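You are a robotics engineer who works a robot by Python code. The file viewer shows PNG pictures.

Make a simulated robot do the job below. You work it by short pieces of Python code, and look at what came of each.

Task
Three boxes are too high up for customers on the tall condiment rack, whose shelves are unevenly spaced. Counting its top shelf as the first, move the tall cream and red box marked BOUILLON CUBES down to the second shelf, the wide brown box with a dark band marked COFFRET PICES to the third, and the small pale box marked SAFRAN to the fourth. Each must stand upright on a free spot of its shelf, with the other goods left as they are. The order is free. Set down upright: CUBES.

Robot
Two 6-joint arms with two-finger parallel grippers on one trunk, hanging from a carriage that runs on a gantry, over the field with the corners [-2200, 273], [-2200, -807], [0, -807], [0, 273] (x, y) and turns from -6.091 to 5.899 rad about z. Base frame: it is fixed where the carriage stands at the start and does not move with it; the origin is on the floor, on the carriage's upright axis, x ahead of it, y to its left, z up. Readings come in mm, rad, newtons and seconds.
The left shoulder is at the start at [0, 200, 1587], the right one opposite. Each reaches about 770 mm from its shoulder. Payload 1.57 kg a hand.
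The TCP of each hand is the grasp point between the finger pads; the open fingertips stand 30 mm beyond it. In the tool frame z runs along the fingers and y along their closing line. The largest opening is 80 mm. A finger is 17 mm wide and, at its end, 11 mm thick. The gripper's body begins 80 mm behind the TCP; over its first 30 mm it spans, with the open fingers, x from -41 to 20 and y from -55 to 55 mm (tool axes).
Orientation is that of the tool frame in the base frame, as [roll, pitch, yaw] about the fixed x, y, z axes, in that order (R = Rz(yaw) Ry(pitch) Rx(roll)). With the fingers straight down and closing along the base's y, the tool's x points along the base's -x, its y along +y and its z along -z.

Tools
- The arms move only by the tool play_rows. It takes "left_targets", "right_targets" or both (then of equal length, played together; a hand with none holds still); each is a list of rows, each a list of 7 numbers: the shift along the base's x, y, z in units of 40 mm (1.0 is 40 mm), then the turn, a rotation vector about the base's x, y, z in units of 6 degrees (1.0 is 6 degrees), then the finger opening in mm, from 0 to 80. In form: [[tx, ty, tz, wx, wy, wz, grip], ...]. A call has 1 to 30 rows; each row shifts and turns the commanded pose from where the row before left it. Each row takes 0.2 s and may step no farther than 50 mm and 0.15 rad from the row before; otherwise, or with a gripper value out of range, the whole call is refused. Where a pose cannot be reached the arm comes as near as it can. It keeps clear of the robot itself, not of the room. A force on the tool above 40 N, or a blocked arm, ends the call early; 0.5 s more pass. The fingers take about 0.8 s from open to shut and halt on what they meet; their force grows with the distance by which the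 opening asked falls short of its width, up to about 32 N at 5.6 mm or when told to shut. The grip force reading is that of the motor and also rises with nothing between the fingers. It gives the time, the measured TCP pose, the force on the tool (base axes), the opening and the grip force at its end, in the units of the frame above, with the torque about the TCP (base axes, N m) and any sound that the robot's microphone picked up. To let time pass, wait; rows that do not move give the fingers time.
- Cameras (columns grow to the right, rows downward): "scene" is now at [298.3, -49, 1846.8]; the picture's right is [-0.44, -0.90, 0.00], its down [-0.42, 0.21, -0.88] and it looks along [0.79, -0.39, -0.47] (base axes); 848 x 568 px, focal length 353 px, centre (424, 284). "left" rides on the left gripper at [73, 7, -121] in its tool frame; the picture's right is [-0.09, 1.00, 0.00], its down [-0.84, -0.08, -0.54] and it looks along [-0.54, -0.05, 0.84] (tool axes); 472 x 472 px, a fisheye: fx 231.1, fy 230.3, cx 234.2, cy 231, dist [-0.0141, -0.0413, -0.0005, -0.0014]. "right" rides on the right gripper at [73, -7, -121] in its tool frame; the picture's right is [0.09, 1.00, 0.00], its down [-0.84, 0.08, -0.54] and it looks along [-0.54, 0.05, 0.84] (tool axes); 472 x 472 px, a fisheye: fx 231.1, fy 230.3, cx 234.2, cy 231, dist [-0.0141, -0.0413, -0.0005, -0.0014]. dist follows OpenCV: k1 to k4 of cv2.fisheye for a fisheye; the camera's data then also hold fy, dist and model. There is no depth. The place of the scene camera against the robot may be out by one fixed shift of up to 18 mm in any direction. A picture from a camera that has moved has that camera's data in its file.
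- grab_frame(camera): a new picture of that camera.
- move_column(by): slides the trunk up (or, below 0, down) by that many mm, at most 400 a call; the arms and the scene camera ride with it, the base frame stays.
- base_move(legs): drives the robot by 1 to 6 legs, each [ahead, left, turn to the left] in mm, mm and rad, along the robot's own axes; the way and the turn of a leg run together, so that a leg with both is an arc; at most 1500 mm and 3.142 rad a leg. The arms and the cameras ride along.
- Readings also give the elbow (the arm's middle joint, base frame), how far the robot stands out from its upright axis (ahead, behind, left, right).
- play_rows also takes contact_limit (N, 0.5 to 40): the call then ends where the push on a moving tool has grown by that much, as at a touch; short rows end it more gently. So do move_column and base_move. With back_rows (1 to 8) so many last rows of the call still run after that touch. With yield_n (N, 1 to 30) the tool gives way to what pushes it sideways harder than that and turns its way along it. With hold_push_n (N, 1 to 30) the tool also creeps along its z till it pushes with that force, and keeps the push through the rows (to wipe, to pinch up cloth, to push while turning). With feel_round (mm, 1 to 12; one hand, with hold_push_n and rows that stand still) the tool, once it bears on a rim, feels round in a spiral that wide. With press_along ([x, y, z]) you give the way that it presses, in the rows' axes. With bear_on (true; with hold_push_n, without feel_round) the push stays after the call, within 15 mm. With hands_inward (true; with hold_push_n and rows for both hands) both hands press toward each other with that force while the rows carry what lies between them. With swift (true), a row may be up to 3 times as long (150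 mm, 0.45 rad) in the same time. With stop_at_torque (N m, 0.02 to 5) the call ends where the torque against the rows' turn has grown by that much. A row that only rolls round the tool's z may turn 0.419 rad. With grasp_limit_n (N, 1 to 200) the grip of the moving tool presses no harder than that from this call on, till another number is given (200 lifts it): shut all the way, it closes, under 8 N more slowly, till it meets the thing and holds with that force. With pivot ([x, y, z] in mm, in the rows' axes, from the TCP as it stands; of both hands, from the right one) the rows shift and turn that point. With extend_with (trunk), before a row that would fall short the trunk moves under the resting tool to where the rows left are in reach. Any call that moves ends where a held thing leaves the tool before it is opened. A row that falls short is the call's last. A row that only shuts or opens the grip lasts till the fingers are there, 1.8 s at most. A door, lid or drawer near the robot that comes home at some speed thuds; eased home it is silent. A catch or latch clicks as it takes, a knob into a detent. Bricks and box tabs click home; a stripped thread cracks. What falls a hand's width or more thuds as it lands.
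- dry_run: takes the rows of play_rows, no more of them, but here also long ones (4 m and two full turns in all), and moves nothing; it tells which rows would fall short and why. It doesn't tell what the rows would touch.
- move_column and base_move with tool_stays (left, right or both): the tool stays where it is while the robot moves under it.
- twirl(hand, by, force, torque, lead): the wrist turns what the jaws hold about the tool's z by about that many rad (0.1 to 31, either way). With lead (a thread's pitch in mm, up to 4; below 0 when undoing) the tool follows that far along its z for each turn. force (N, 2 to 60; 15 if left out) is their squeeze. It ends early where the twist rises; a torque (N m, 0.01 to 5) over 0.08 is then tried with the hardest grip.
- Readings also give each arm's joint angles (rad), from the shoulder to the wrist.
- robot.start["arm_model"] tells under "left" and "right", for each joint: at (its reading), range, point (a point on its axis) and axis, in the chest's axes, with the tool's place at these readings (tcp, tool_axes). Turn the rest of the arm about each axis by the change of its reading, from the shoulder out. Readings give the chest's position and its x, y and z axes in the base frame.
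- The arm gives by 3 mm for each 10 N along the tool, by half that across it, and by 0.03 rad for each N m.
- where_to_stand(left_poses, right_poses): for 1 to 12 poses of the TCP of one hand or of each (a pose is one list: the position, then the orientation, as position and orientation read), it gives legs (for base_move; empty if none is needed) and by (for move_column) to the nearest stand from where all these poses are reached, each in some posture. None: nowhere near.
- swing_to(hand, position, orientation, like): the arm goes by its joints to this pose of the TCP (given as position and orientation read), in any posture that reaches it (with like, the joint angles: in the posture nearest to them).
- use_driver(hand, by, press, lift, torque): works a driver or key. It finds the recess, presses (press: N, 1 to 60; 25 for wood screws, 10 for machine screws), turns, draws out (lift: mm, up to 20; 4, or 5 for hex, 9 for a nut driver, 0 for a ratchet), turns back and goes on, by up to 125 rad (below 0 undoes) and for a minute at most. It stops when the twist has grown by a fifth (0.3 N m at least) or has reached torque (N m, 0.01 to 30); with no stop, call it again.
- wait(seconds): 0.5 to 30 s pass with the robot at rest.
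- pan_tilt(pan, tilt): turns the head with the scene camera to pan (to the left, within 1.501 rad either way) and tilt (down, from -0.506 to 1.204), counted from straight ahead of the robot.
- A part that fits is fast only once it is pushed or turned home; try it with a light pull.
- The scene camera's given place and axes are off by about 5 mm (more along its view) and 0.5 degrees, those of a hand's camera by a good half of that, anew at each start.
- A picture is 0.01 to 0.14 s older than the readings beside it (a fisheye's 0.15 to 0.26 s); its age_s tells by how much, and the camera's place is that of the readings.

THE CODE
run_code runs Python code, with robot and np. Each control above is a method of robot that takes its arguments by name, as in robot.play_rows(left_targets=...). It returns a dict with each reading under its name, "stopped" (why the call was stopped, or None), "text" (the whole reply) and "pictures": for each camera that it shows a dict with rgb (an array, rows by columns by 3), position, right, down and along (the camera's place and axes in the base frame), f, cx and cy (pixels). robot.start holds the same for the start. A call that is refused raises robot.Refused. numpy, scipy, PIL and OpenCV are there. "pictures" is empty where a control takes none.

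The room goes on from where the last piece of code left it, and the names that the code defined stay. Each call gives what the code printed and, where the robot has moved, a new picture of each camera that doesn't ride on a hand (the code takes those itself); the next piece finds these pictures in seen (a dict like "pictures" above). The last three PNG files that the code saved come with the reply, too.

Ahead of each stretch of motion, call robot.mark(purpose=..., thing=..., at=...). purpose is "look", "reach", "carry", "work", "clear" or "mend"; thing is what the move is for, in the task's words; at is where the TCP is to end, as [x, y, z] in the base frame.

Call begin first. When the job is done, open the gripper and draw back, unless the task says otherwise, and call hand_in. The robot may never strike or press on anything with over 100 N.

Request:
begin()

```text
The code runs in /workdir/runs/start0.
t: 0.0
left_position: [320.0, 199.5, 1000.9]
left_orientation: [3.14, 0.499, 3.141]
left_wrist_force: [-0.6, 0.8, 0.3]
left_wrist_torque: [0.01, 0.03, 0.01]
left_opening: 79.8
left_gripper_force: 0.0
left_joint angles: [0.0, -0.14, 0.0, 1.485, 0.0, -0.846, 0.0]
left_elbow: [-8.1, 199.8, 1285.2]
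right_position: [316.8, -450.1, 1000.8]
right_orientation: [-3.139, 0.0, -3.141]
right_wrist_force: [1.0, -0.3, 0.7]
right_wrist_torque: [0.01, 0.06, 0.0]
right_opening: 80.1
right_gripper_force: 0.0
right_joint angles: [0.668, 0.745, 0.0, 0.215, 0.0, -0.96, -0.668]
right_elbow: [179.8, -340.1, 1386.9]
trunk travel left (down, up): [-587.0, 49.0]
robot x, y, heading: [1.1, -0.2, 0.003]
stands out: [368.0, 94.0, 263.0, 505.0]
chest position: [-0.2, 0.4, 1587.0]
chest axes: [[1.0, 0.0, 0.0], [0.0, 1.0, 0.0], [0.0, 0.0, 1.0]]
head pan, tilt: [-0.461, 0.49]
at 0 s; pictures: scene
```

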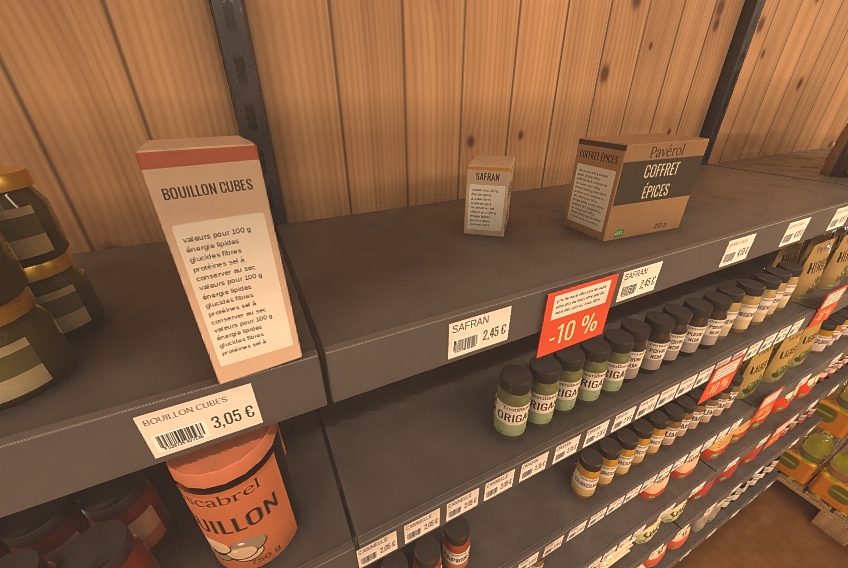

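```python
import pprint
from PIL import Image
s=robot.start
for k,v in s.items():
    if k not in('pictures','text'): print(k, v)
for c,p in s['pictures'].items():
    print(c,{k:v for k,v in p.items() if k!='rgb'})
pics={}
for c in ['left','right']:
    r=robot.grab_frame(camera=c)
    p=r['pictures'][c]; pics[c]=p
    print(c,{k:v for k,v in p.items() if k!='rgb'})
    Image.fromarray(p['rgb']).resize((944,944),Image.LANCZOS).save(c+'.png')
p=s['pictures']['scene']
Image.fromarray(p['rgb']).resize((1696,1136),Image.LANCZOS).save('scene.png')
```

```text
stopped None
t 0.0
left_position [320.0, 199.5, 1000.9]
left_orientation [3.14, 0.499, 3.141]
left_wrist_force [-0.6, 0.8, 0.3]
left_wrist_torque [0.01, 0.03, 0.01]
left_opening 79.8
left_gripper_force 0.0
left_joint angles [0.0, -0.14, 0.0, 1.485, 0.0, -0.846, 0.0]
left_elbow [-8.1, 199.8, 1285.2]
right_position [316.8, -450.1, 1000.8]
right_orientation [-3.139, 0.0, -3.141]
right_wrist_force [1.0, -0.3, 0.7]
right_wrist_torque [0.01, 0.06, 0.0]
right_opening 80.1
right_gripper_force 0.0
right_joint angles [0.668, 0.745, 0.0, 0.215, 0.0, -0.96, -0.668]
right_elbow [179.8, -340.1, 1386.9]
trunk travel left (down, up) [-587.0, 49.0]
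robot x, y, heading [1.1, -0.2, 0.003]
stands out [368.0, 94.0, 263.0, 505.0]
chest position [-0.2, 0.4, 1587.0]
chest axes [[1.0, 0.0, 0.0], [0.0, 1.0, 0.0], [0.0, 0.0, 1.0]]
head pan, tilt [-0.461, 0.49]
arm_model {'left': {'at': [0.0, -0.13893, 0.0, 1.48597, 0.0, -0.84718, -0.00017], 'range': [[-1.8675, 1.8675], [-1.15192, 2.16421], [0.0, 0.0], [0.03491, 2.56563], [-2.86234, 2.86234], [-0.95993, 2.00713], [-3.00197, 3.00197]], 'point': [[0.0, 199.6, 95.2], [0.0, 199.6, 0.0], [-12.6, 199.6, -90.0], [-8.8, 199.6, -304.6], [57.1, 199.6, -353.9], [213.0, 199.6, -389.3], [246.5, 199.6, -450.8]], 'axis': [[0.0, 0.0, 1.0], [0.0, -1.0, 0.0], [0.0, 0.0, 0.0], [0.0, -1.0, 0.0], [-0.9751, 0.0, 0.2218], [0.0001, -1.0, 0.0], [-0.4793, 0.0, 0.8776]], 'slides': [False, False, False, False, False, False, False], 'tcp': [320.8, 199.6, -586.8], 'tool_axes': [[-0.8776, 0.0001, -0.4793], [0.0001, 1.0, 0.0], [0.4793, 0.0, -0.8776]]}, 'right': {'at': [0.66829, 0.74526, 0.0, 0.21537, -0.00087, -0.95993, -0.66759], 'range': [[-1.8675, 1.8675], [-1.15192, 2.16421], [0.0, 0.0], [0.03491, 2.56563], [-2.86234, 2.86234], [-0.95993, 2.00713], [-3.00197, 3.00197]], 'point': [[0.0, -199.6, 95.2], [0.0, -199.6, 0.0], [48.4, -237.8, -66.8], [180.5, -342.1, -199.9], [213.9, -368.4, -270.4], [316.7, -449.6, -362.0], [316.7, -449.7, -432.0]], 'axis': [[0.0, 0.0, -1.0], [-0.6196, -0.7849, 0.0], [0.0, 0.0, 0.0], [-0.6196, -0.7849, 0.0], [0.6433, -0.5078, -0.573], [-0.6192, -0.7852, 0.0007], [0.0001, -0.001, -1.0]], 'slides': [False, False, False, False, False, False, False], 'tcp': [316.7, -449.8, -587.0], 'tool_axes': [[-1.0, 0.0002, -0.0001], [0.0002, 1.0, -0.001], [0.0001, -0.001, -1.0]]}}
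scene {'position': array([ 298.3,  -49. , 1846.8]), 'right': array([-0.4443, -0.8959,  0.    ]), 'down': array([-0.4221,  0.2093, -0.882 ]), 'along': array([ 0.7902, -0.3919, -0.4712]), 'f': 353.1, 'cx': 424.0, 'cy': 284.0, 'age_s': 0.018}
right {'position': array([ 242.9, -456.7, 1122.2]), 'right': array([-9.02e-02,  9.96e-01, -5.00e-04]), 'down': array([0.837 , 0.0761, 0.542 ]), 'along': array([ 0.5399,  0.0485, -0.8404]), 'f': 231.1, 'cx': 234.2, 'cy': 231.0, 'fy': 230.3, 'dist': array([-0.0141, -0.0413, -0.0005, -0.0014]), 'model': 'fisheye', 'age_s': 0.221}
left {'position': array([ 196.4,  204.8, 1072.8]), 'right': array([0.0805, 0.9958, 0.0429]), 'down': array([ 0.4744, -0.0762,  0.877 ]), 'along': array([ 0.8766, -0.0503, -0.4786]), 'f': 231.1, 'cx': 234.2, 'cy': 231.0, 'fy': 230.3, 'dist': array([-0.0141, -0.0413, -0.0005, -0.0014]), 'model': 'fisheye', 'age_s': 0.198}
left {'position': array([ 196.4,  204.8, 1072.8]), 'right': array([0.0805, 0.9958, 0.0429]), 'down': array([ 0.4744, -0.0762,  0.877 ]), 'along': array([ 0.8766, -0.0503, -0.4786]), 'f': 231.1, 'cx': 234.2, 'cy': 231.0, 'fy': 230.3, 'dist': array([-0.0141, -0.0413, -0.0005, -0.0014]), 'model': 'fisheye', 'age_s': 0.198}
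right {'position': array([ 242.9, -456.7, 1122.2]), 'right': array([-9.02e-02,  9.96e-01, -5.00e-04]), 'down': array([0.837 , 0.0761, 0.542 ]), 'along': array([ 0.5399,  0.0485, -0.8404]), 'f': 231.1, 'cx': 234.2, 'cy': 231.0, 'fy': 230.3, 'dist': array([-0.0141, -0.0413, -0.0005, -0.0014]), 'model': 'fisheye', 'age_s': 0.221}
at 0 s; pictures: left.png, right.png, scene.png
```

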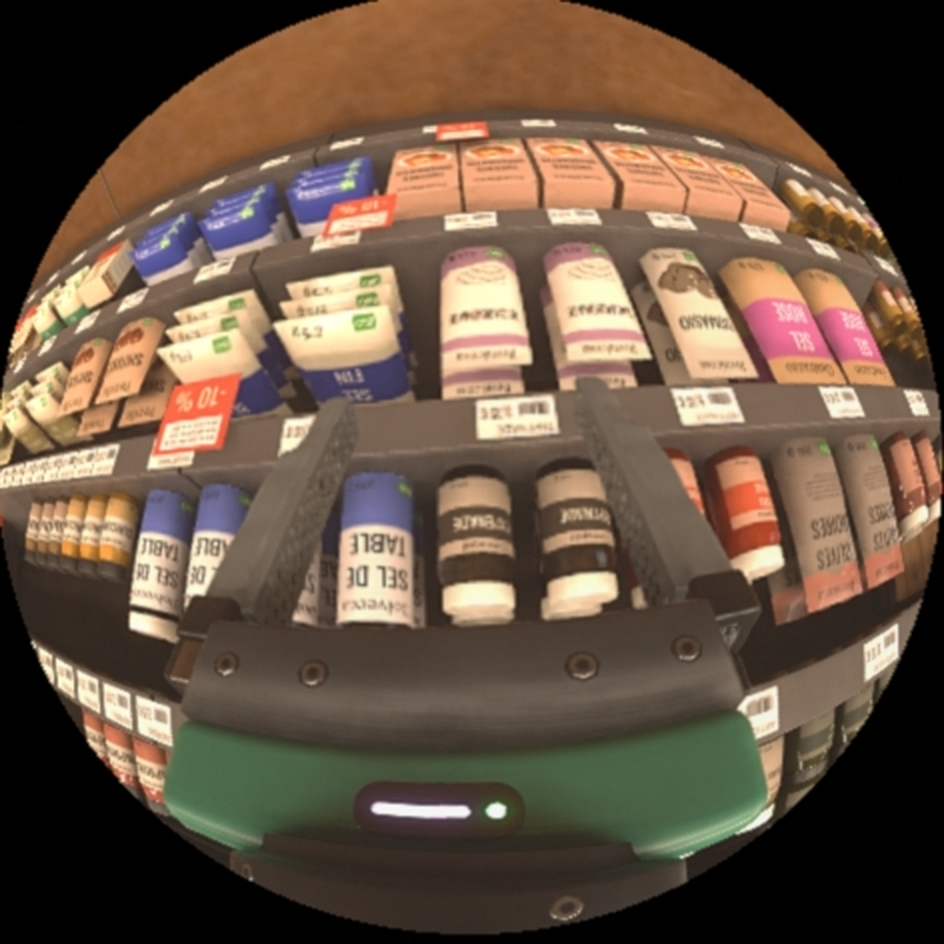

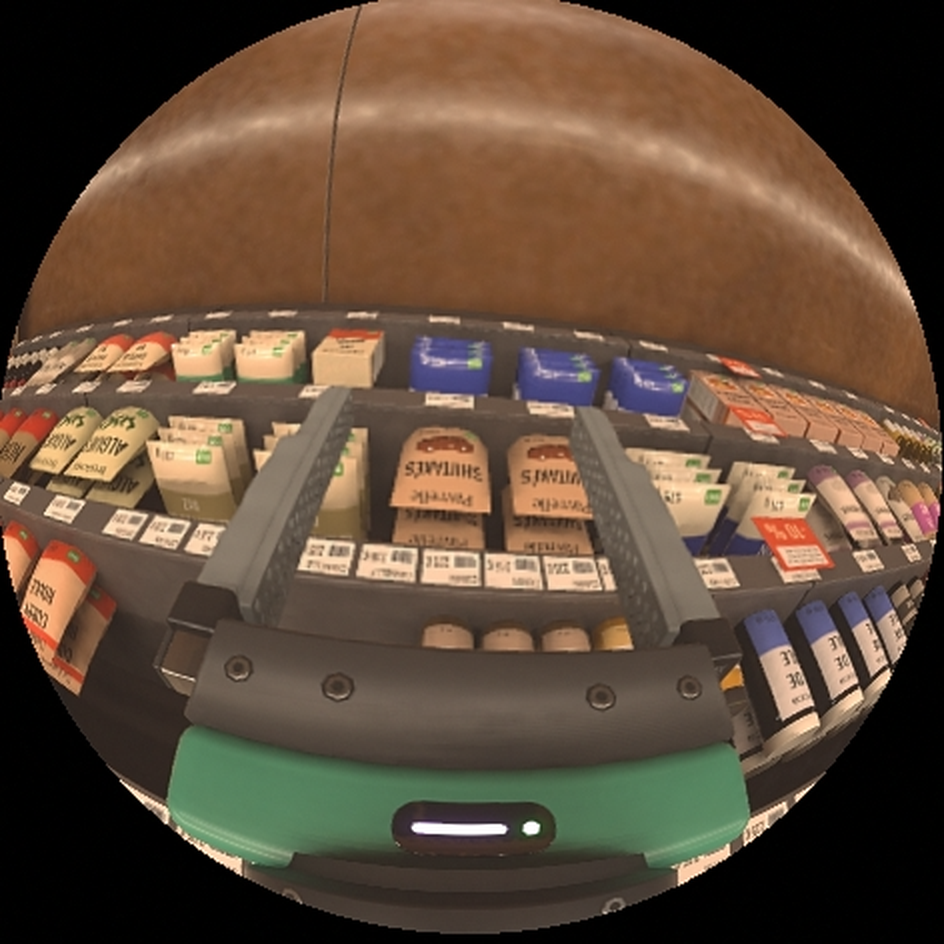

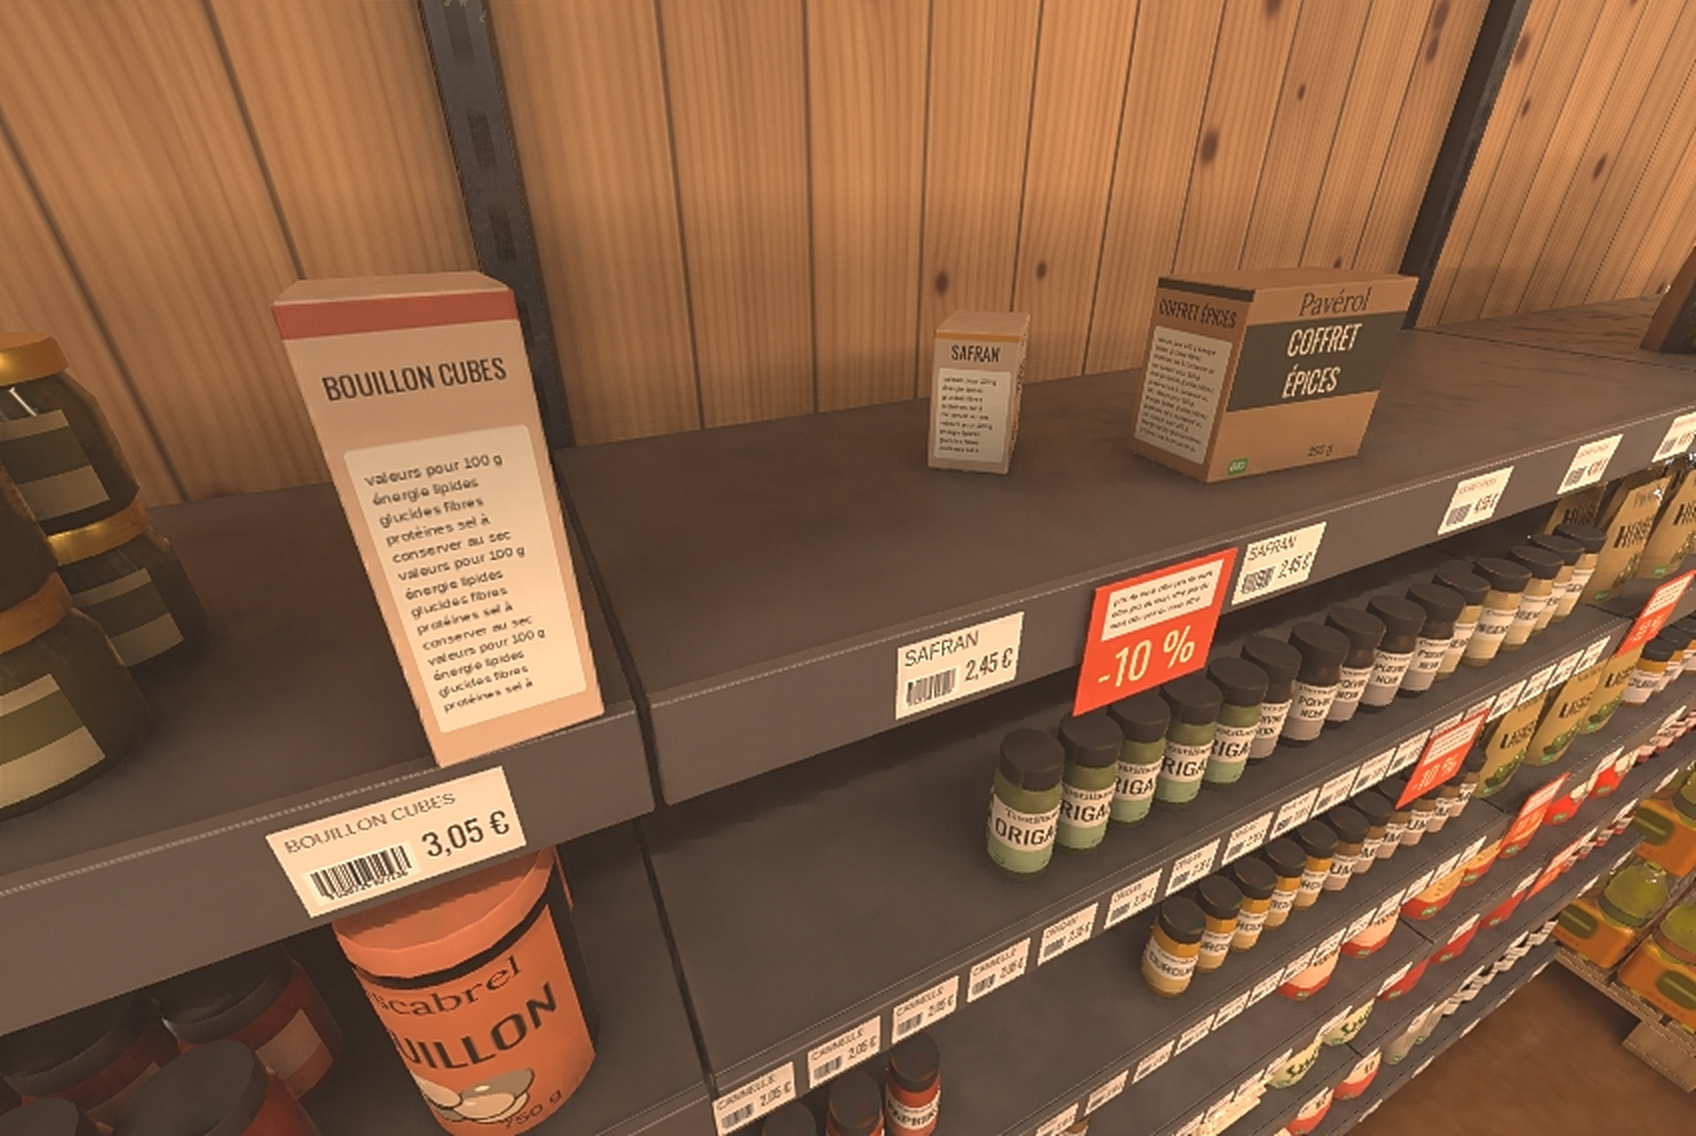

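```python
import cv2
from scipy.spatial.transform import Rotation as Rot
def ray(p,u,v):
    if p.get('model')=='fisheye':
        K=np.array([[p['f'],0,p['cx']],[0,p['fy'],p['cy']],[0,0,1]])
        x=(u-p['cx'])/p['f']; y=(v-p['cy'])/p['fy']; td=np.hypot(x,y); t=td; k=p['dist']
        for i in range(30):
            t-= (t*(1+k[0]*t**2+k[1]*t**4+k[2]*t**6+k[3]*t**8)-td)/(1+3*k[0]*t**2+5*k[1]*t**4+7*k[2]*t**6+9*k[3]*t**8)
        d=np.array([np.sin(t)*x/max(td,1e-9),np.sin(t)*y/max(td,1e-9),np.cos(t)])
    else:
        d=np.array([(u-p['cx'])/p['f'],(v-p['cy'])/p['f'],1.])
    d=d[0]*np.array(p['right'])+d[1]*np.array(p['down'])+d[2]*np.array(p['along'])
    return np.array(p['position'],float),d/np.linalg.norm(d)
def proj(p,P):
    P=np.asarray(P,float)-p['position']
    x=P@p['right'];y=P@p['down'];z=P@p['along']
    if p.get('model')=='fisheye':
        r=np.hypot(x,y);t=np.arctan2(r,z);k=p['dist']
        td=t*(1+k[0]*t**2+k[1]*t**4+k[2]*t**6+k[3]*t**8)
        td=np.where(t>1.45,9,td)
        return np.stack([p['cx']+p['f']*td*x/np.maximum(r,1e-9),p['cy']+p['fy']*td*y/np.maximum(r,1e-9)],-1)
    z=np.where(z<1,1e-3,z)
    return np.stack([p['cx']+p['f']*x/z,p['cy']+p['f']*y/z],-1)
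def hit(p,u,v,ax,val):
    o,d=ray(p,u,v); return o+d*(val-o[ax])/d[ax]
def tri(obs):
    A=np.zeros((3,3));b=np.zeros(3);rs=[ray(*o) for o in obs]
    for o,d in rs:
        M=np.eye(3)-np.outer(d,d);A+=M;b+=M@o
    X=np.linalg.solve(A,b)
    return X.round(1),[round(float(np.linalg.norm(np.cross(X-o,d))),1) for o,d in rs]
def front(p,x,y0,y1,z0,z1,sc=1.0,grid=100):
    ys=np.arange(y1,y0,-1/sc);zs=np.arange(z1,z0,-1/sc)
    Y,Z=np.meshgrid(ys,zs);uv=proj(p,np.stack([np.full_like(Y,x),Y,Z],-1)).astype(np.float32)
    im=cv2.remap(p['rgb'],uv[...,0],uv[...,1],cv2.INTER_CUBIC)
    im=np.ascontiguousarray(im)
    if grid:
        for y in range(int(np.ceil(y0/grid))*grid,int(y1)+1,grid):
            c=int((y1-y)*sc);cv2.line(im,(c,0),(c,12),(0,255,255),1);cv2.putText(im,str(y),(c+2,22),0,0.4,(0,255,255),1)
        for z in range(int(np.ceil(z0/grid))*grid,int(z1)+1,grid):
            c=int((z1-z)*sc);cv2.line(im,(0,c),(12,c),(0,255,255),1);cv2.putText(im,str(z),(14,c+4),0,0.4,(0,255,255),1)
    return im
def crop(p,u0,v0,u1,v1,sc,name,step=10):
    im=np.ascontiguousarray(cv2.resize(p['rgb'][v0:v1,u0:u1],None,fx=sc,fy=sc,interpolation=cv2.INTER_CUBIC))
    for u in range((u0//step+1)*step,u1,step):
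        c=int((u-u0+.5)*sc);cv2.line(im,(c,0),(c,8),(0,255,255),1);cv2.putText(im,str(u),(c-10,20),0,0.35,(0,255,255),1)
    for v in range((v0//step+1)*step,v1,step):
        c=int((v-v0+.5)*sc);cv2.line(im,(0,c),(8,c),(0,255,255),1);cv2.putText(im,str(v),(10,c+4),0,0.35,(0,255,255),1)
    Image.fromarray(im).save(name)
S0=robot.start['pictures']['scene'];L0=pics['left'];R0=pics['right']
# red -10% tag seen in both hand cams
print(tri([(L0,240/2,377/2),(R0,832/2,537/2)]))
print(tri([(L0,178/2,384/2),(R0,753/2,517/2)]))
print(tri([(L0,155/2,452/2),(R0,780/2,567/2)]))
print(tri([(L0,220/2,448/2),(R0,834/2,568/2)]))
Image.fromarray(front(L0,500,-700,700,300,1500,0.8)).save('a.png')
Image.fromarray(front(R0,500,-1000,400,300,1500,0.8)).save('b.png')
Image.fromarray(front(S0,500,-1000,400,800,2000,0.8)).save('c.png')
```

```text
(array([481.2, -12.4, 827.4]), [14.1, 14.1])
(array([ 497.4, -119.1,  789.1]), [2.7, 2.7])
(array([ 499.4, -124.6,  869.9]), [0.9, 0.9])
(array([498.3, -34.2, 877.5]), [2.8, 2.8])
at 0 s; pictures: a.png, b.png, c.png
```

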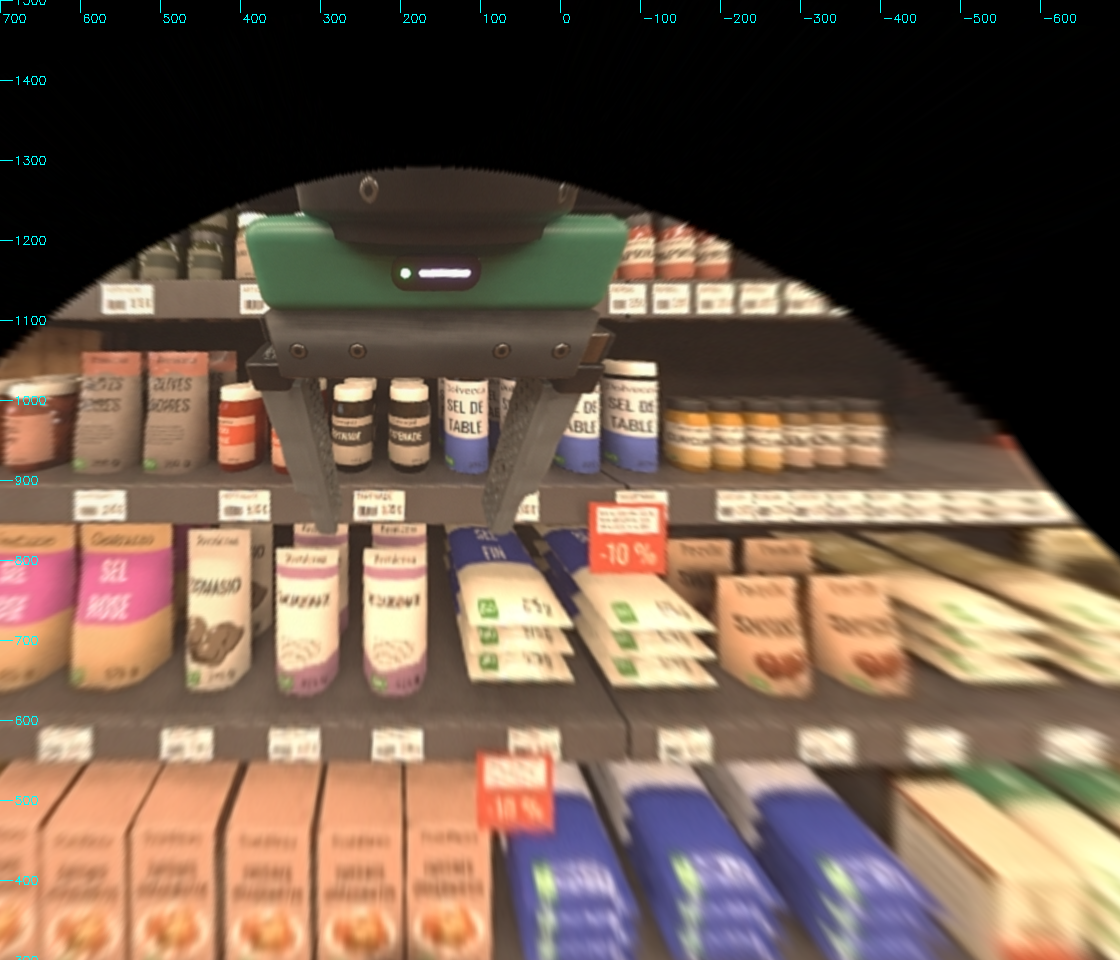

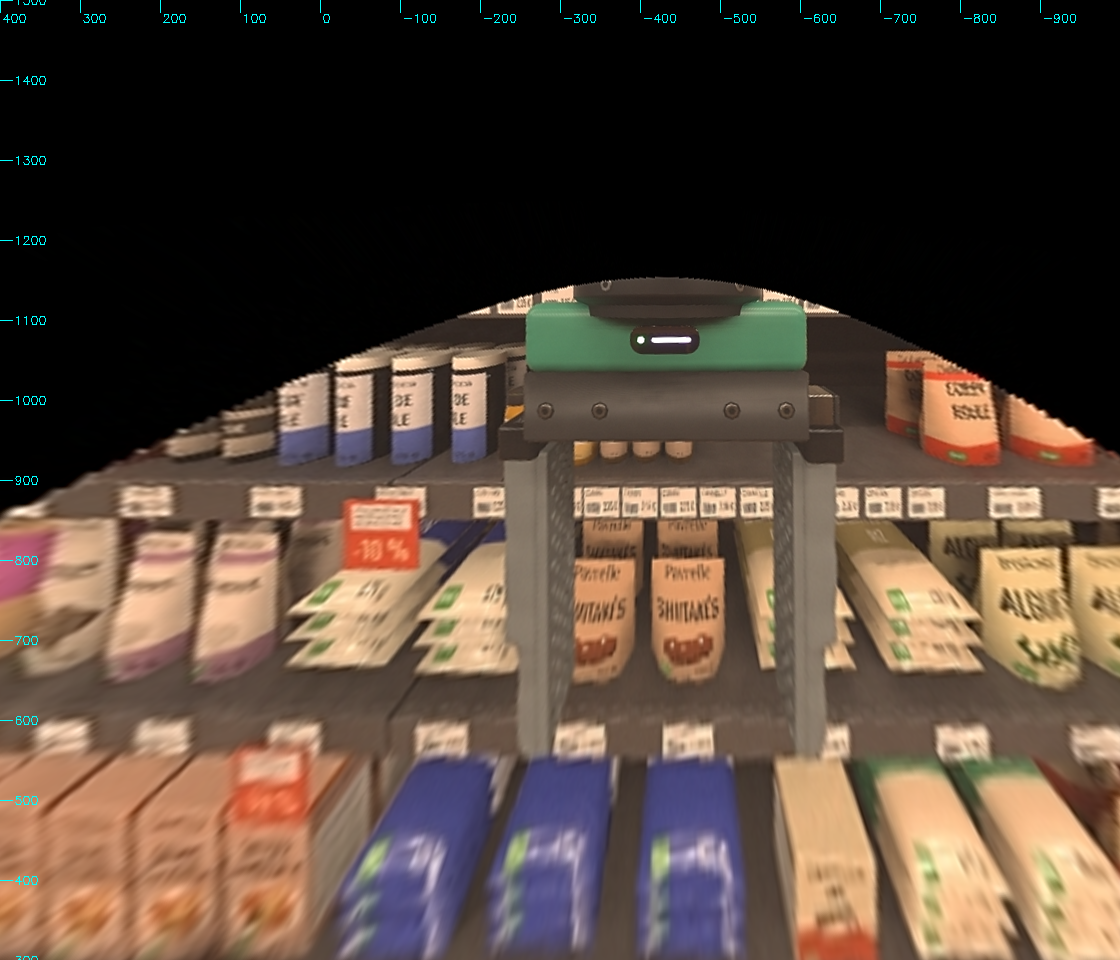

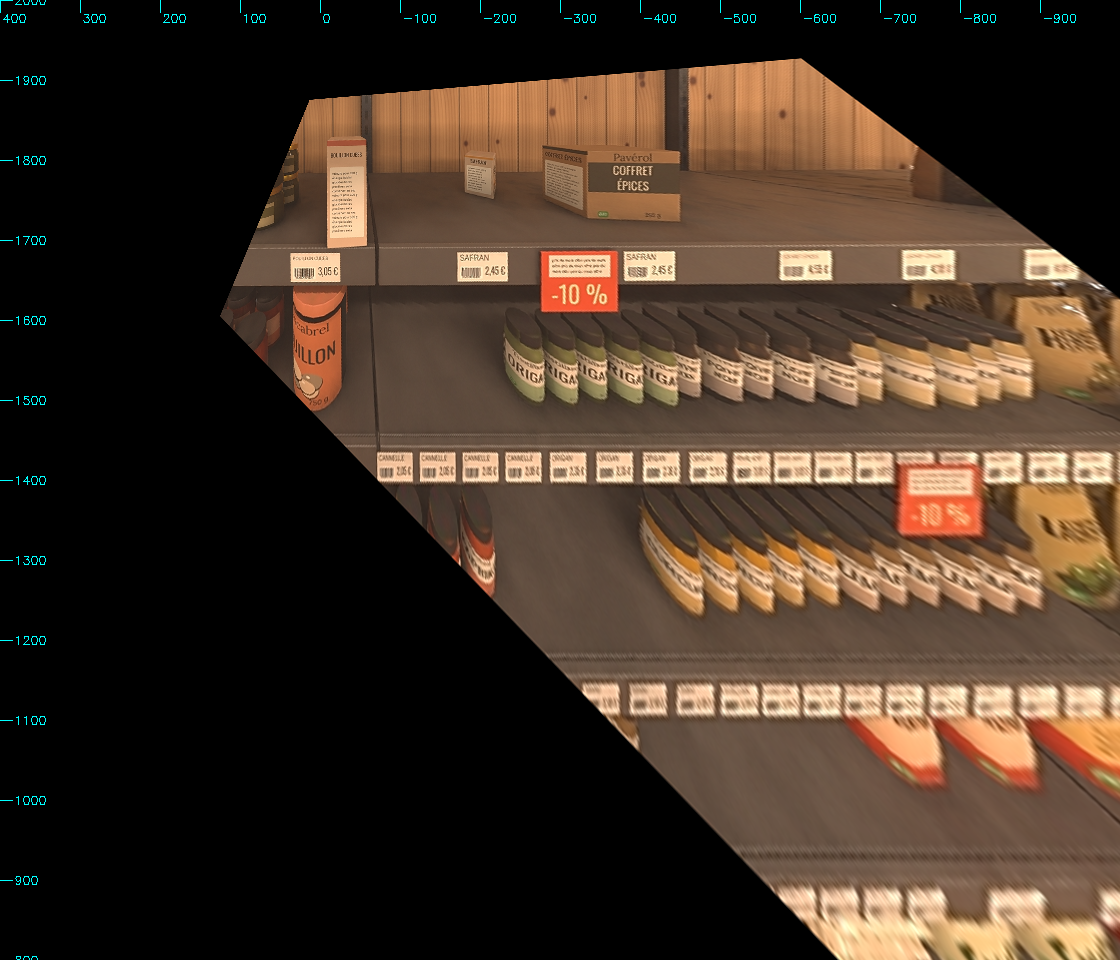

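```python
crop(S0,120,120,340,400,4,'a.png',20)
crop(S0,450,140,530,250,9,'b.png',10)
crop(S0,555,120,725,255,7,'c.png',10)
```

```text
at 0 s; pictures: a.png, b.png, c.png
```

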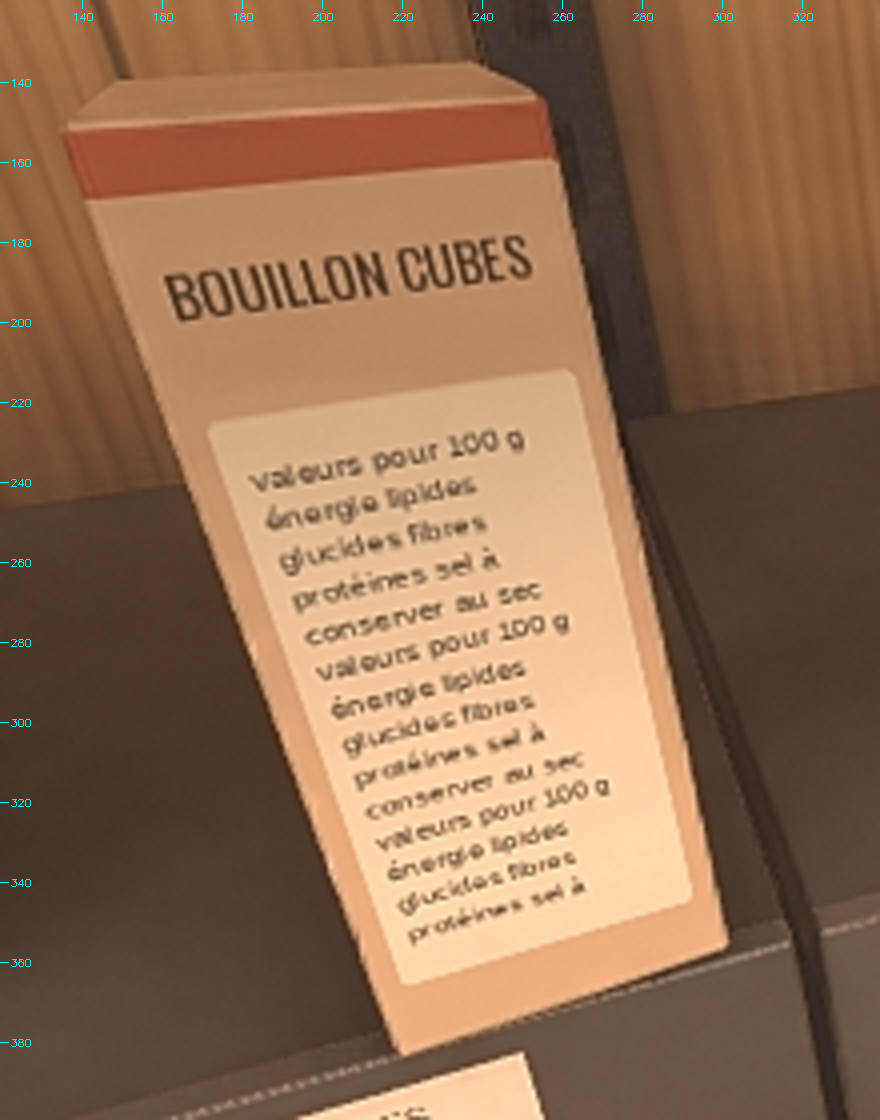

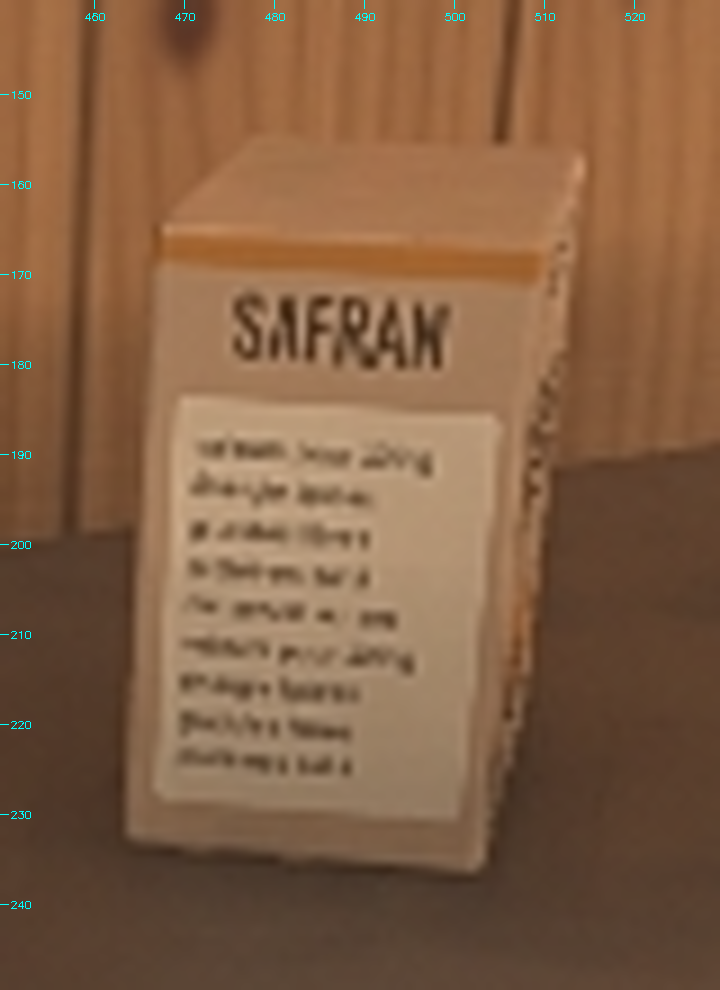

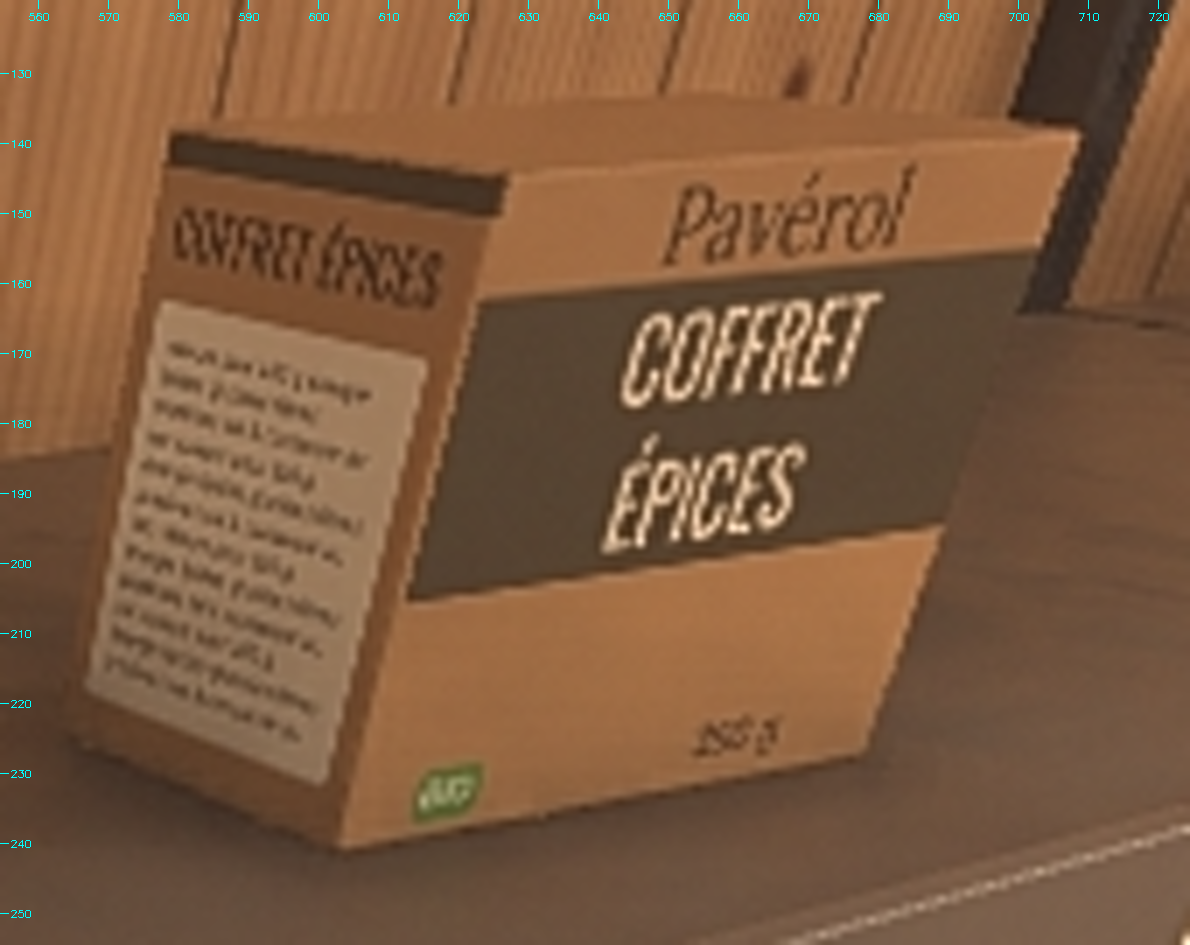

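```python
np.set_printoptions(precision=1,suppress=True,linewidth=150)
def cp(u0,v0,sc,x,y): return (u0+x/sc-.5, v0+y/sc-.5)
obsS={'B':dict(bl=cp(120,120,4,402,1056),br=cp(120,120,4,729,945),tl=cp(120,120,4,63,130),tr=cp(120,120,4,544,98),tlb=cp(120,120,4,117,80),trb=cp(120,120,4,476,62)),
'S':dict(bl=cp(450,140,9,125,840),br=cp(450,140,9,484,873),tl=cp(450,140,9,160,228),tr=cp(450,140,9,549,247),tlb=cp(450,140,9,255,139),trb=cp(450,140,9,587,150)),
'C':dict(bl=cp(555,120,7,72,738),br=cp(555,120,7,340,852),brb=cp(555,120,7,866,753),tl=cp(555,120,7,170,131),tr=cp(555,120,7,508,174),trb=cp(555,120,7,1081,131),tlb=cp(555,120,7,715,93))}
for zs in [1690]:
  for n,o in obsS.items():
    b={k:hit(S0,*o[k],2,zs) for k in o if k[0]=='b'}
    hs=[]
    for k in b:
        oo,d=ray(S0,*o['t'+k[1:]]); t=((b[k]-oo)[:2]@d[:2])/(d[:2]@d[:2]); hs.append((oo+t*d)[2])
    h=np.mean(hs)
    t={k:hit(S0,*o[k],2,h) for k in o if k[0]=='t'}
    print(n,np.array(hs)-zs,b,t)
    v=b['br']-b['bl'];print(' face',np.linalg.norm(v),np.degrees(np.arctan2(v[0],-v[1])))
    if 'brb' in b: v=b['brb']-b['br'];print(' side',np.linalg.norm(v),np.degrees(np.arctan2(v[1],v[0])))
    print(' depth',np.linalg.norm(t['trb']-t['tr']))
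print(hit(S0,350,215,2,1690),hit(S0,560,183,2,1690))
```

```text
B [135.  135.3] {'bl': array([ 500.5,   -8.8, 1690. ]), 'br': array([ 505.2,  -58.4, 1690. ])} {'tl': array([ 499. ,   -8.8, 1825.1]), 'tr': array([ 506.7,  -57.4, 1825.1]), 'tlb': array([ 555.4,   -5.6, 1825.1]), 'trb': array([ 561.1,  -51.1, 1825.1])}
 face 49.90710798907036 5.453842987749425
 depth 54.722403290698146
S [84.5 84.4] {'bl': array([ 664.4, -287.4, 1690. ]), 'br': array([ 630.6, -325.3, 1690. ])} {'tl': array([ 664.6, -287.7, 1774.4]), 'tr': array([ 630.8, -324.6, 1774.4]), 'tlb': array([ 724.7, -343.2, 1774.4]), 'trb': array([ 693.3, -381.6, 1774.4])}
 face 50.73598454128317 -41.74969181568899
 depth 84.61564815754531
C [110.4 110.5 111.4] {'bl': array([ 629.5, -428.9, 1690. ]), 'br': array([ 563.4, -424.1, 1690. ]), 'brb': array([ 554.9, -559.3, 1690. ])} {'tl': array([ 629.5, -423.8, 1800.7]), 'tr': array([ 562.4, -421.6, 1800.7]), 'trb': array([ 559.1, -565.9, 1800.7]), 'tlb': array([ 632.5, -577.1, 1800.7])}
 face 66.26696814370305 -94.12319735865746
 side 135.4105270197638 -93.61442924930955
 depth 144.38350592470914
[ 805.  -177.6 1690. ] [ 828.2 -619.7 1690. ]
at 0 s; pictures: none, as the robot has not moved
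```

```python
from scipy.optimize import least_squares
AM=robot.start['arm_model']
def fk(h,q):
    m=AM[h];R=np.eye(3);t=np.zeros(3);pts=[];axs=[]
    for i in range(7):
        p=np.array(m['point'][i]);a=np.array(m['axis'][i])
        pts.append(R@p+t);axs.append(R@a)
        if np.linalg.norm(a)<.5: continue
        Ri=Rot.from_rotvec(a/np.linalg.norm(a)*(q[i]-m['at'][i])).as_matrix()
        t=t+R@(p-Ri@p);R=R@Ri
    return R@np.array(m['tcp'])+t,R@np.array(m['tool_axes']).T,np.array(pts),np.array(axs)
print(fk('left',AM['left']['at'])[1].round(2).tolist(), Rot.from_euler('xyz',robot.start['left_orientation']).as_matrix().round(2).tolist())
np.set_printoptions(precision=2)
for h in AM:
    P,R,pts,axs=fk(h,np.zeros(7));print(h,P,R,pts,axs,sep='\n')
# bottom shelf front
for u,v in [(462,133),(540,123)]: print(hit(L0,u/2,v/2,0,500))
print(tri([(L0,462/2,130/2),(R0,740/2,368/2)]))
```

```text
[[-0.88, 0.0, 0.48], [0.0, 1.0, 0.0], [-0.48, 0.0, -0.88]] [[-0.88, -0.0, 0.48], [0.0, 1.0, 0.0], [-0.48, 0.0, -0.88]]
left
[   0.04  199.61 -762.95]
[[-1. -0.  0.]
 [-0.  1.  0.]
 [-0.  0. -1.]]
[[   0.    199.6    95.2 ]
 [   0.    199.6     0.  ]
 [  -0.02  199.6   -90.88]
 [  33.47  199.6  -302.88]
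 [   0.02  199.6  -378.08]
 [   0.09  199.6  -537.95]
 [   0.02  199.6  -607.98]]
[[ 0.  0.  1.]
 [ 0. -1.  0.]
 [ 0.  0.  0.]
 [ 0. -1.  0.]
 [-0.  0.  1.]
 [ 0. -1. -0.]
 [-0. -0.  1.]]
right
[   0.01 -199.57 -762.95]
[[-1.  0. -0.]
 [ 0.  1. -0.]
 [ 0. -0. -1.]]
[[   0.   -199.6    95.2 ]
 [   0.   -199.6    -0.  ]
 [   0.01 -199.59  -90.91]
 [  33.44 -199.61 -302.87]
 [   0.02 -199.56 -378.1 ]
 [   0.02 -199.6  -537.95]
 [   0.03 -199.63 -607.95]]
[[ 0.  0. -1.]
 [ 0. -1.  0.]
 [ 0.  0.  0.]
 [ 0. -1. -0.]
 [ 0.  0. -1.]
 [ 0. -1. -0.]
 [-0. -0. -1.]]
[500.   205.1  225.45]
[500.   356.3  179.57]
(array([497.3, 205.9, 222.8]), [2.9, 2.9])
at 0 s; pictures: none, as the robot has not moved
```

```python
def Rtool(yaw,pitch,top=True):
    y,p=np.radians([yaw,pitch])
    z=np.array([np.cos(p)*np.cos(y),np.cos(p)*np.sin(y),-np.sin(p)]);x=np.array([np.sin(p)*np.cos(y),np.sin(p)*np.sin(y),np.cos(p)])
    if not top:x=-x
    return np.stack([x,np.cross(z,x),z],1)
def Rz(a): return Rot.from_euler('z',a).as_matrix()
def Ry(a): return Rot.from_euler('y',a).as_matrix()
LIM=np.array(AM['left']['range'])
def wrap(a): return (a+np.pi)%(2*np.pi)-np.pi
def ik(h,P,R,st):
    # st=(x,y,heading,chest z); returns list of (q, pts world)
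    C=np.array([st[0],st[1],st[3]]);B=Rz(st[2]);sg=1 if h=='left' else -1
    p=B.T@(np.array(P)-C)-[0,199.6*sg,0];Rc=B.T@R
    w=p-225*Rc[:,2];a0=np.arctan2(w[1],w[0]);r=np.hypot(w[0],w[1]);D=np.hypot(r,w[2])
    l1=np.hypot(33.45,302.88);l2=np.hypot(33.45,235.07);o1=np.arctan2(33.45,302.88);o2=np.arctan2(33.45,235.07)
    c=(D*D-l1*l1-l2*l2)/(2*l1*l2)
    if abs(c)>1:return []
    e=np.arccos(c);q3=e+o1+o2
    q1=np.arctan2(r,-w[2])-np.arctan2(l2*np.sin(e),l1+l2*np.cos(e))-o1
    Rf=Rz(a0)@Ry(-(q1+q3));M=Rf.T@Rc@np.diag([-1,1,-1])
    a,b,cc=Rot.from_matrix(M).as_euler('ZYZ');out=[]
    for (q4,q5,q6) in [(a,-b,cc),(wrap(a+np.pi),b,wrap(cc+np.pi))]:
        q=np.array([a0*sg,q1,0,q3,q4*sg,q5,q6*sg])
        mg=np.minimum(q-LIM[:,0],LIM[:,1]-q);mg[2]=9
        sh=np.array([0,199.6*sg,0]);Ru=Rz(a0)@Ry(-q1)
        pts=np.array([sh,sh+Ru@[0,0,-240],sh+Ru@[33.45,0,-302.88],sh+w+Rf@[0,0,175],sh+w,sh+w+115*Rc[:,2]])
        out.append((q,mg.min(),pts@B.T+C,D))
    return out
SH=[1690,1442,1150,893,593]
def clr(pts):
    X=np.concatenate([np.linspace(pts[i],pts[i+1],12) for i in range(len(pts)-1)]);d=1e9
    for z in SH:
        dx=np.maximum(498-X[:,0],0);dz=np.maximum(np.maximum(X[:,2]-z,z-45-X[:,2]),0)
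        d=min(d,np.hypot(dx,dz).min())
    return d
def best(h,P,R,st):
    s=ik(h,P,R,st)
    if not s:return None
    return max(s,key=lambda t:t[1])
import warnings;warnings.filterwarnings('ignore')
q,m,pts,D=best('left',[500,0,1700],Rtool(-20,10),(0,0,0,1587));print(q,fk('left',q)[0],fk('left',q)[1]-Rtool(-20,10))
q,m,pts,D=best('right',[500,0,1700],Rtool(-20,10),(0,0,0,1587));print(q,fk('right',q)[0],fk('right',q)[1]-Rtool(-20,10))
def search(h,P,yaw,pitches,top=True,heads=(0,),zc=1630,n=4):
  for p in pitches:
    res=[]
    for hd in heads:
      for x in range(-200,1,25):
        for y in range(-800,271,25):
            b=best(h,P,Rtool(yaw,p,top),(x,y,np.radians(hd),zc))
            if b and b[1]>0.12 and b[3]<532: res.append((round(clr(b[2][:5])),x,y,hd,round(b[3]),b[0].round(2).tolist()))
    res.sort(key=lambda t:-t[0]);print(h,'pitch',p,len(res))
    for r in res[:n]:print('  ',r)
print('coffret from +y');search('left',[598,-465,1765],-94,[10,20,30,40],heads=(0,-30,-60),n=3)
print('coffret from -y');search('right',[592,-530,1765],86,[10,20,30,40],heads=(0,30,60),n=3)
```

```text
[-0.4   1.18  0.    2.    3.09  1.78 -0.  ] [500.07  -0.01 113.1 ] [[-0.  0.  0.]
 [-0. -0.  0.]
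 [-0. -0.  0.]]
[-0.76  1.26  0.    1.58  2.06  1.6   0.27] [499.93   0.05 113.02] [[-0.  0.  0.]
 [-0. -0.  0.]
 [ 0. -0.  0.]]
coffret from +y
left pitch 10 33
   (8, -50, -250, -60, 529, [0.86, 1.6, 0.0, 0.7, -1.78, 1.6, -0.84])
   (6, -50, -425, -60, 527, [1.21, 1.59, 0.0, 0.73, -1.54, 1.86, -0.84])
   (4, -50, -275, -60, 525, [0.91, 1.58, 0.0, 0.76, -1.74, 1.64, -0.81])
left pitch 20 13
   (23, 0, -150, -60, 529, [0.61, 1.68, 0.0, 0.69, -2.07, 1.58, -0.71])
   (22, -25, -225, -60, 527, [0.78, 1.67, 0.0, 0.73, -1.95, 1.7, -0.73])
   (14, -25, -250, -60, 521, [0.83, 1.64, 0.0, 0.81, -1.91, 1.74, -0.7])
left pitch 30 2
   (51, 0, -200, -60, 532, [0.68, 1.77, 0.0, 0.65, -2.13, 1.78, -0.7])
   (38, 0, -225, -60, 524, [0.73, 1.73, 0.0, 0.77, -2.08, 1.84, -0.65])
left pitch 40 0
coffret from -y
right pitch 10 69
   (38, -25, -550, 30, 532, [0.58, 1.62, 0.0, 0.65, -1.71, 1.67, -0.88])
   (37, -25, -600, 30, 532, [0.48, 1.62, 0.0, 0.65, -1.78, 1.6, -0.86])
   (37, -25, -575, 30, 531, [0.53, 1.62, 0.0, 0.66, -1.74, 1.64, -0.87])
right pitch 20 38
   (51, -75, -725, 60, 531, [0.87, 1.69, 0.0, 0.66, -1.99, 1.65, -0.76])
   (47, 0, -650, 30, 529, [0.35, 1.68, 0.0, 0.7, -1.98, 1.66, -0.74])
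   (47, -75, -575, 60, 528, [1.18, 1.67, 0.0, 0.71, -1.77, 1.87, -0.8])
right pitch 30 7
   (58, -50, -725, 60, 528, [0.83, 1.75, 0.0, 0.71, -2.12, 1.81, -0.67])
   (54, -25, -800, 60, 527, [0.66, 1.74, 0.0, 0.73, -2.24, 1.73, -0.6])
   (53, -50, -700, 60, 524, [0.88, 1.72, 0.0, 0.78, -2.07, 1.85, -0.65])
right pitch 40 0
at 0 s; pictures: none, as the robot has not moved
```

```python
robot.mark(purpose="look",thing="free spots on the second, third and fourth shelves",at=robot.start['left_position'])
r=robot.pan_tilt(pan=-0.85,tilt=1.05)
print(r['text'])
S1=r['pictures'].get('scene') or robot.grab_frame(camera='scene')['pictures']['scene']
print({k:v for k,v in S1.items() if k!='rgb'})
Image.fromarray(S1['rgb']).resize((1696,1136),Image.LANCZOS).save('scene.png')
```

```text
t: 1.4
left_position: [320.0, 199.5, 1000.9]
left_orientation: [3.14, 0.499, 3.141]
left_wrist_force: [0.2, -0.5, -0.6]
left_wrist_torque: [0.05, 0.01, 0.03]
left_opening: 79.8
left_gripper_force: 0.1
left_joint angles: [0.0, -0.14, 0.0, 1.485, 0.0, -0.846, 0.0]
left_elbow: [-8.1, 199.8, 1285.2]
right_position: [316.8, -450.1, 1000.9]
right_orientation: [-3.139, 0.0, -3.141]
right_wrist_force: [-0.1, -0.1, -0.2]
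right_wrist_torque: [0.03, -0.01, -0.02]
right_opening: 80.1
right_gripper_force: 0.1
right_joint angles: [0.668, 0.745, 0.0, 0.215, -0.002, -0.96, -0.668]
right_elbow: [179.8, -340.1, 1386.9]
trunk travel left (down, up): [-587.0, 49.0]
robot x, y, heading: [1.1, -0.2, 0.003]
stands out: [368.0, 94.0, 263.0, 505.0]
chest position: [-0.2, 0.4, 1587.0]
chest axes: [[1.0, 0.0, 0.0], [0.0, 1.0, 0.0], [0.0, 0.0, 1.0]]
head pan, tilt: [-0.852, 1.051]
{'position': array([ 250.4,  -58. , 1793. ]), 'right': array([-0.75, -0.66,  0.  ]), 'down': array([-0.57,  0.65, -0.5 ]), 'along': array([ 0.33, -0.37, -0.87]), 'f': 353.1, 'cx': 424.0, 'cy': 284.0, 'age_s': 0.021}
at 1 s; pictures: scene, scene.png
```

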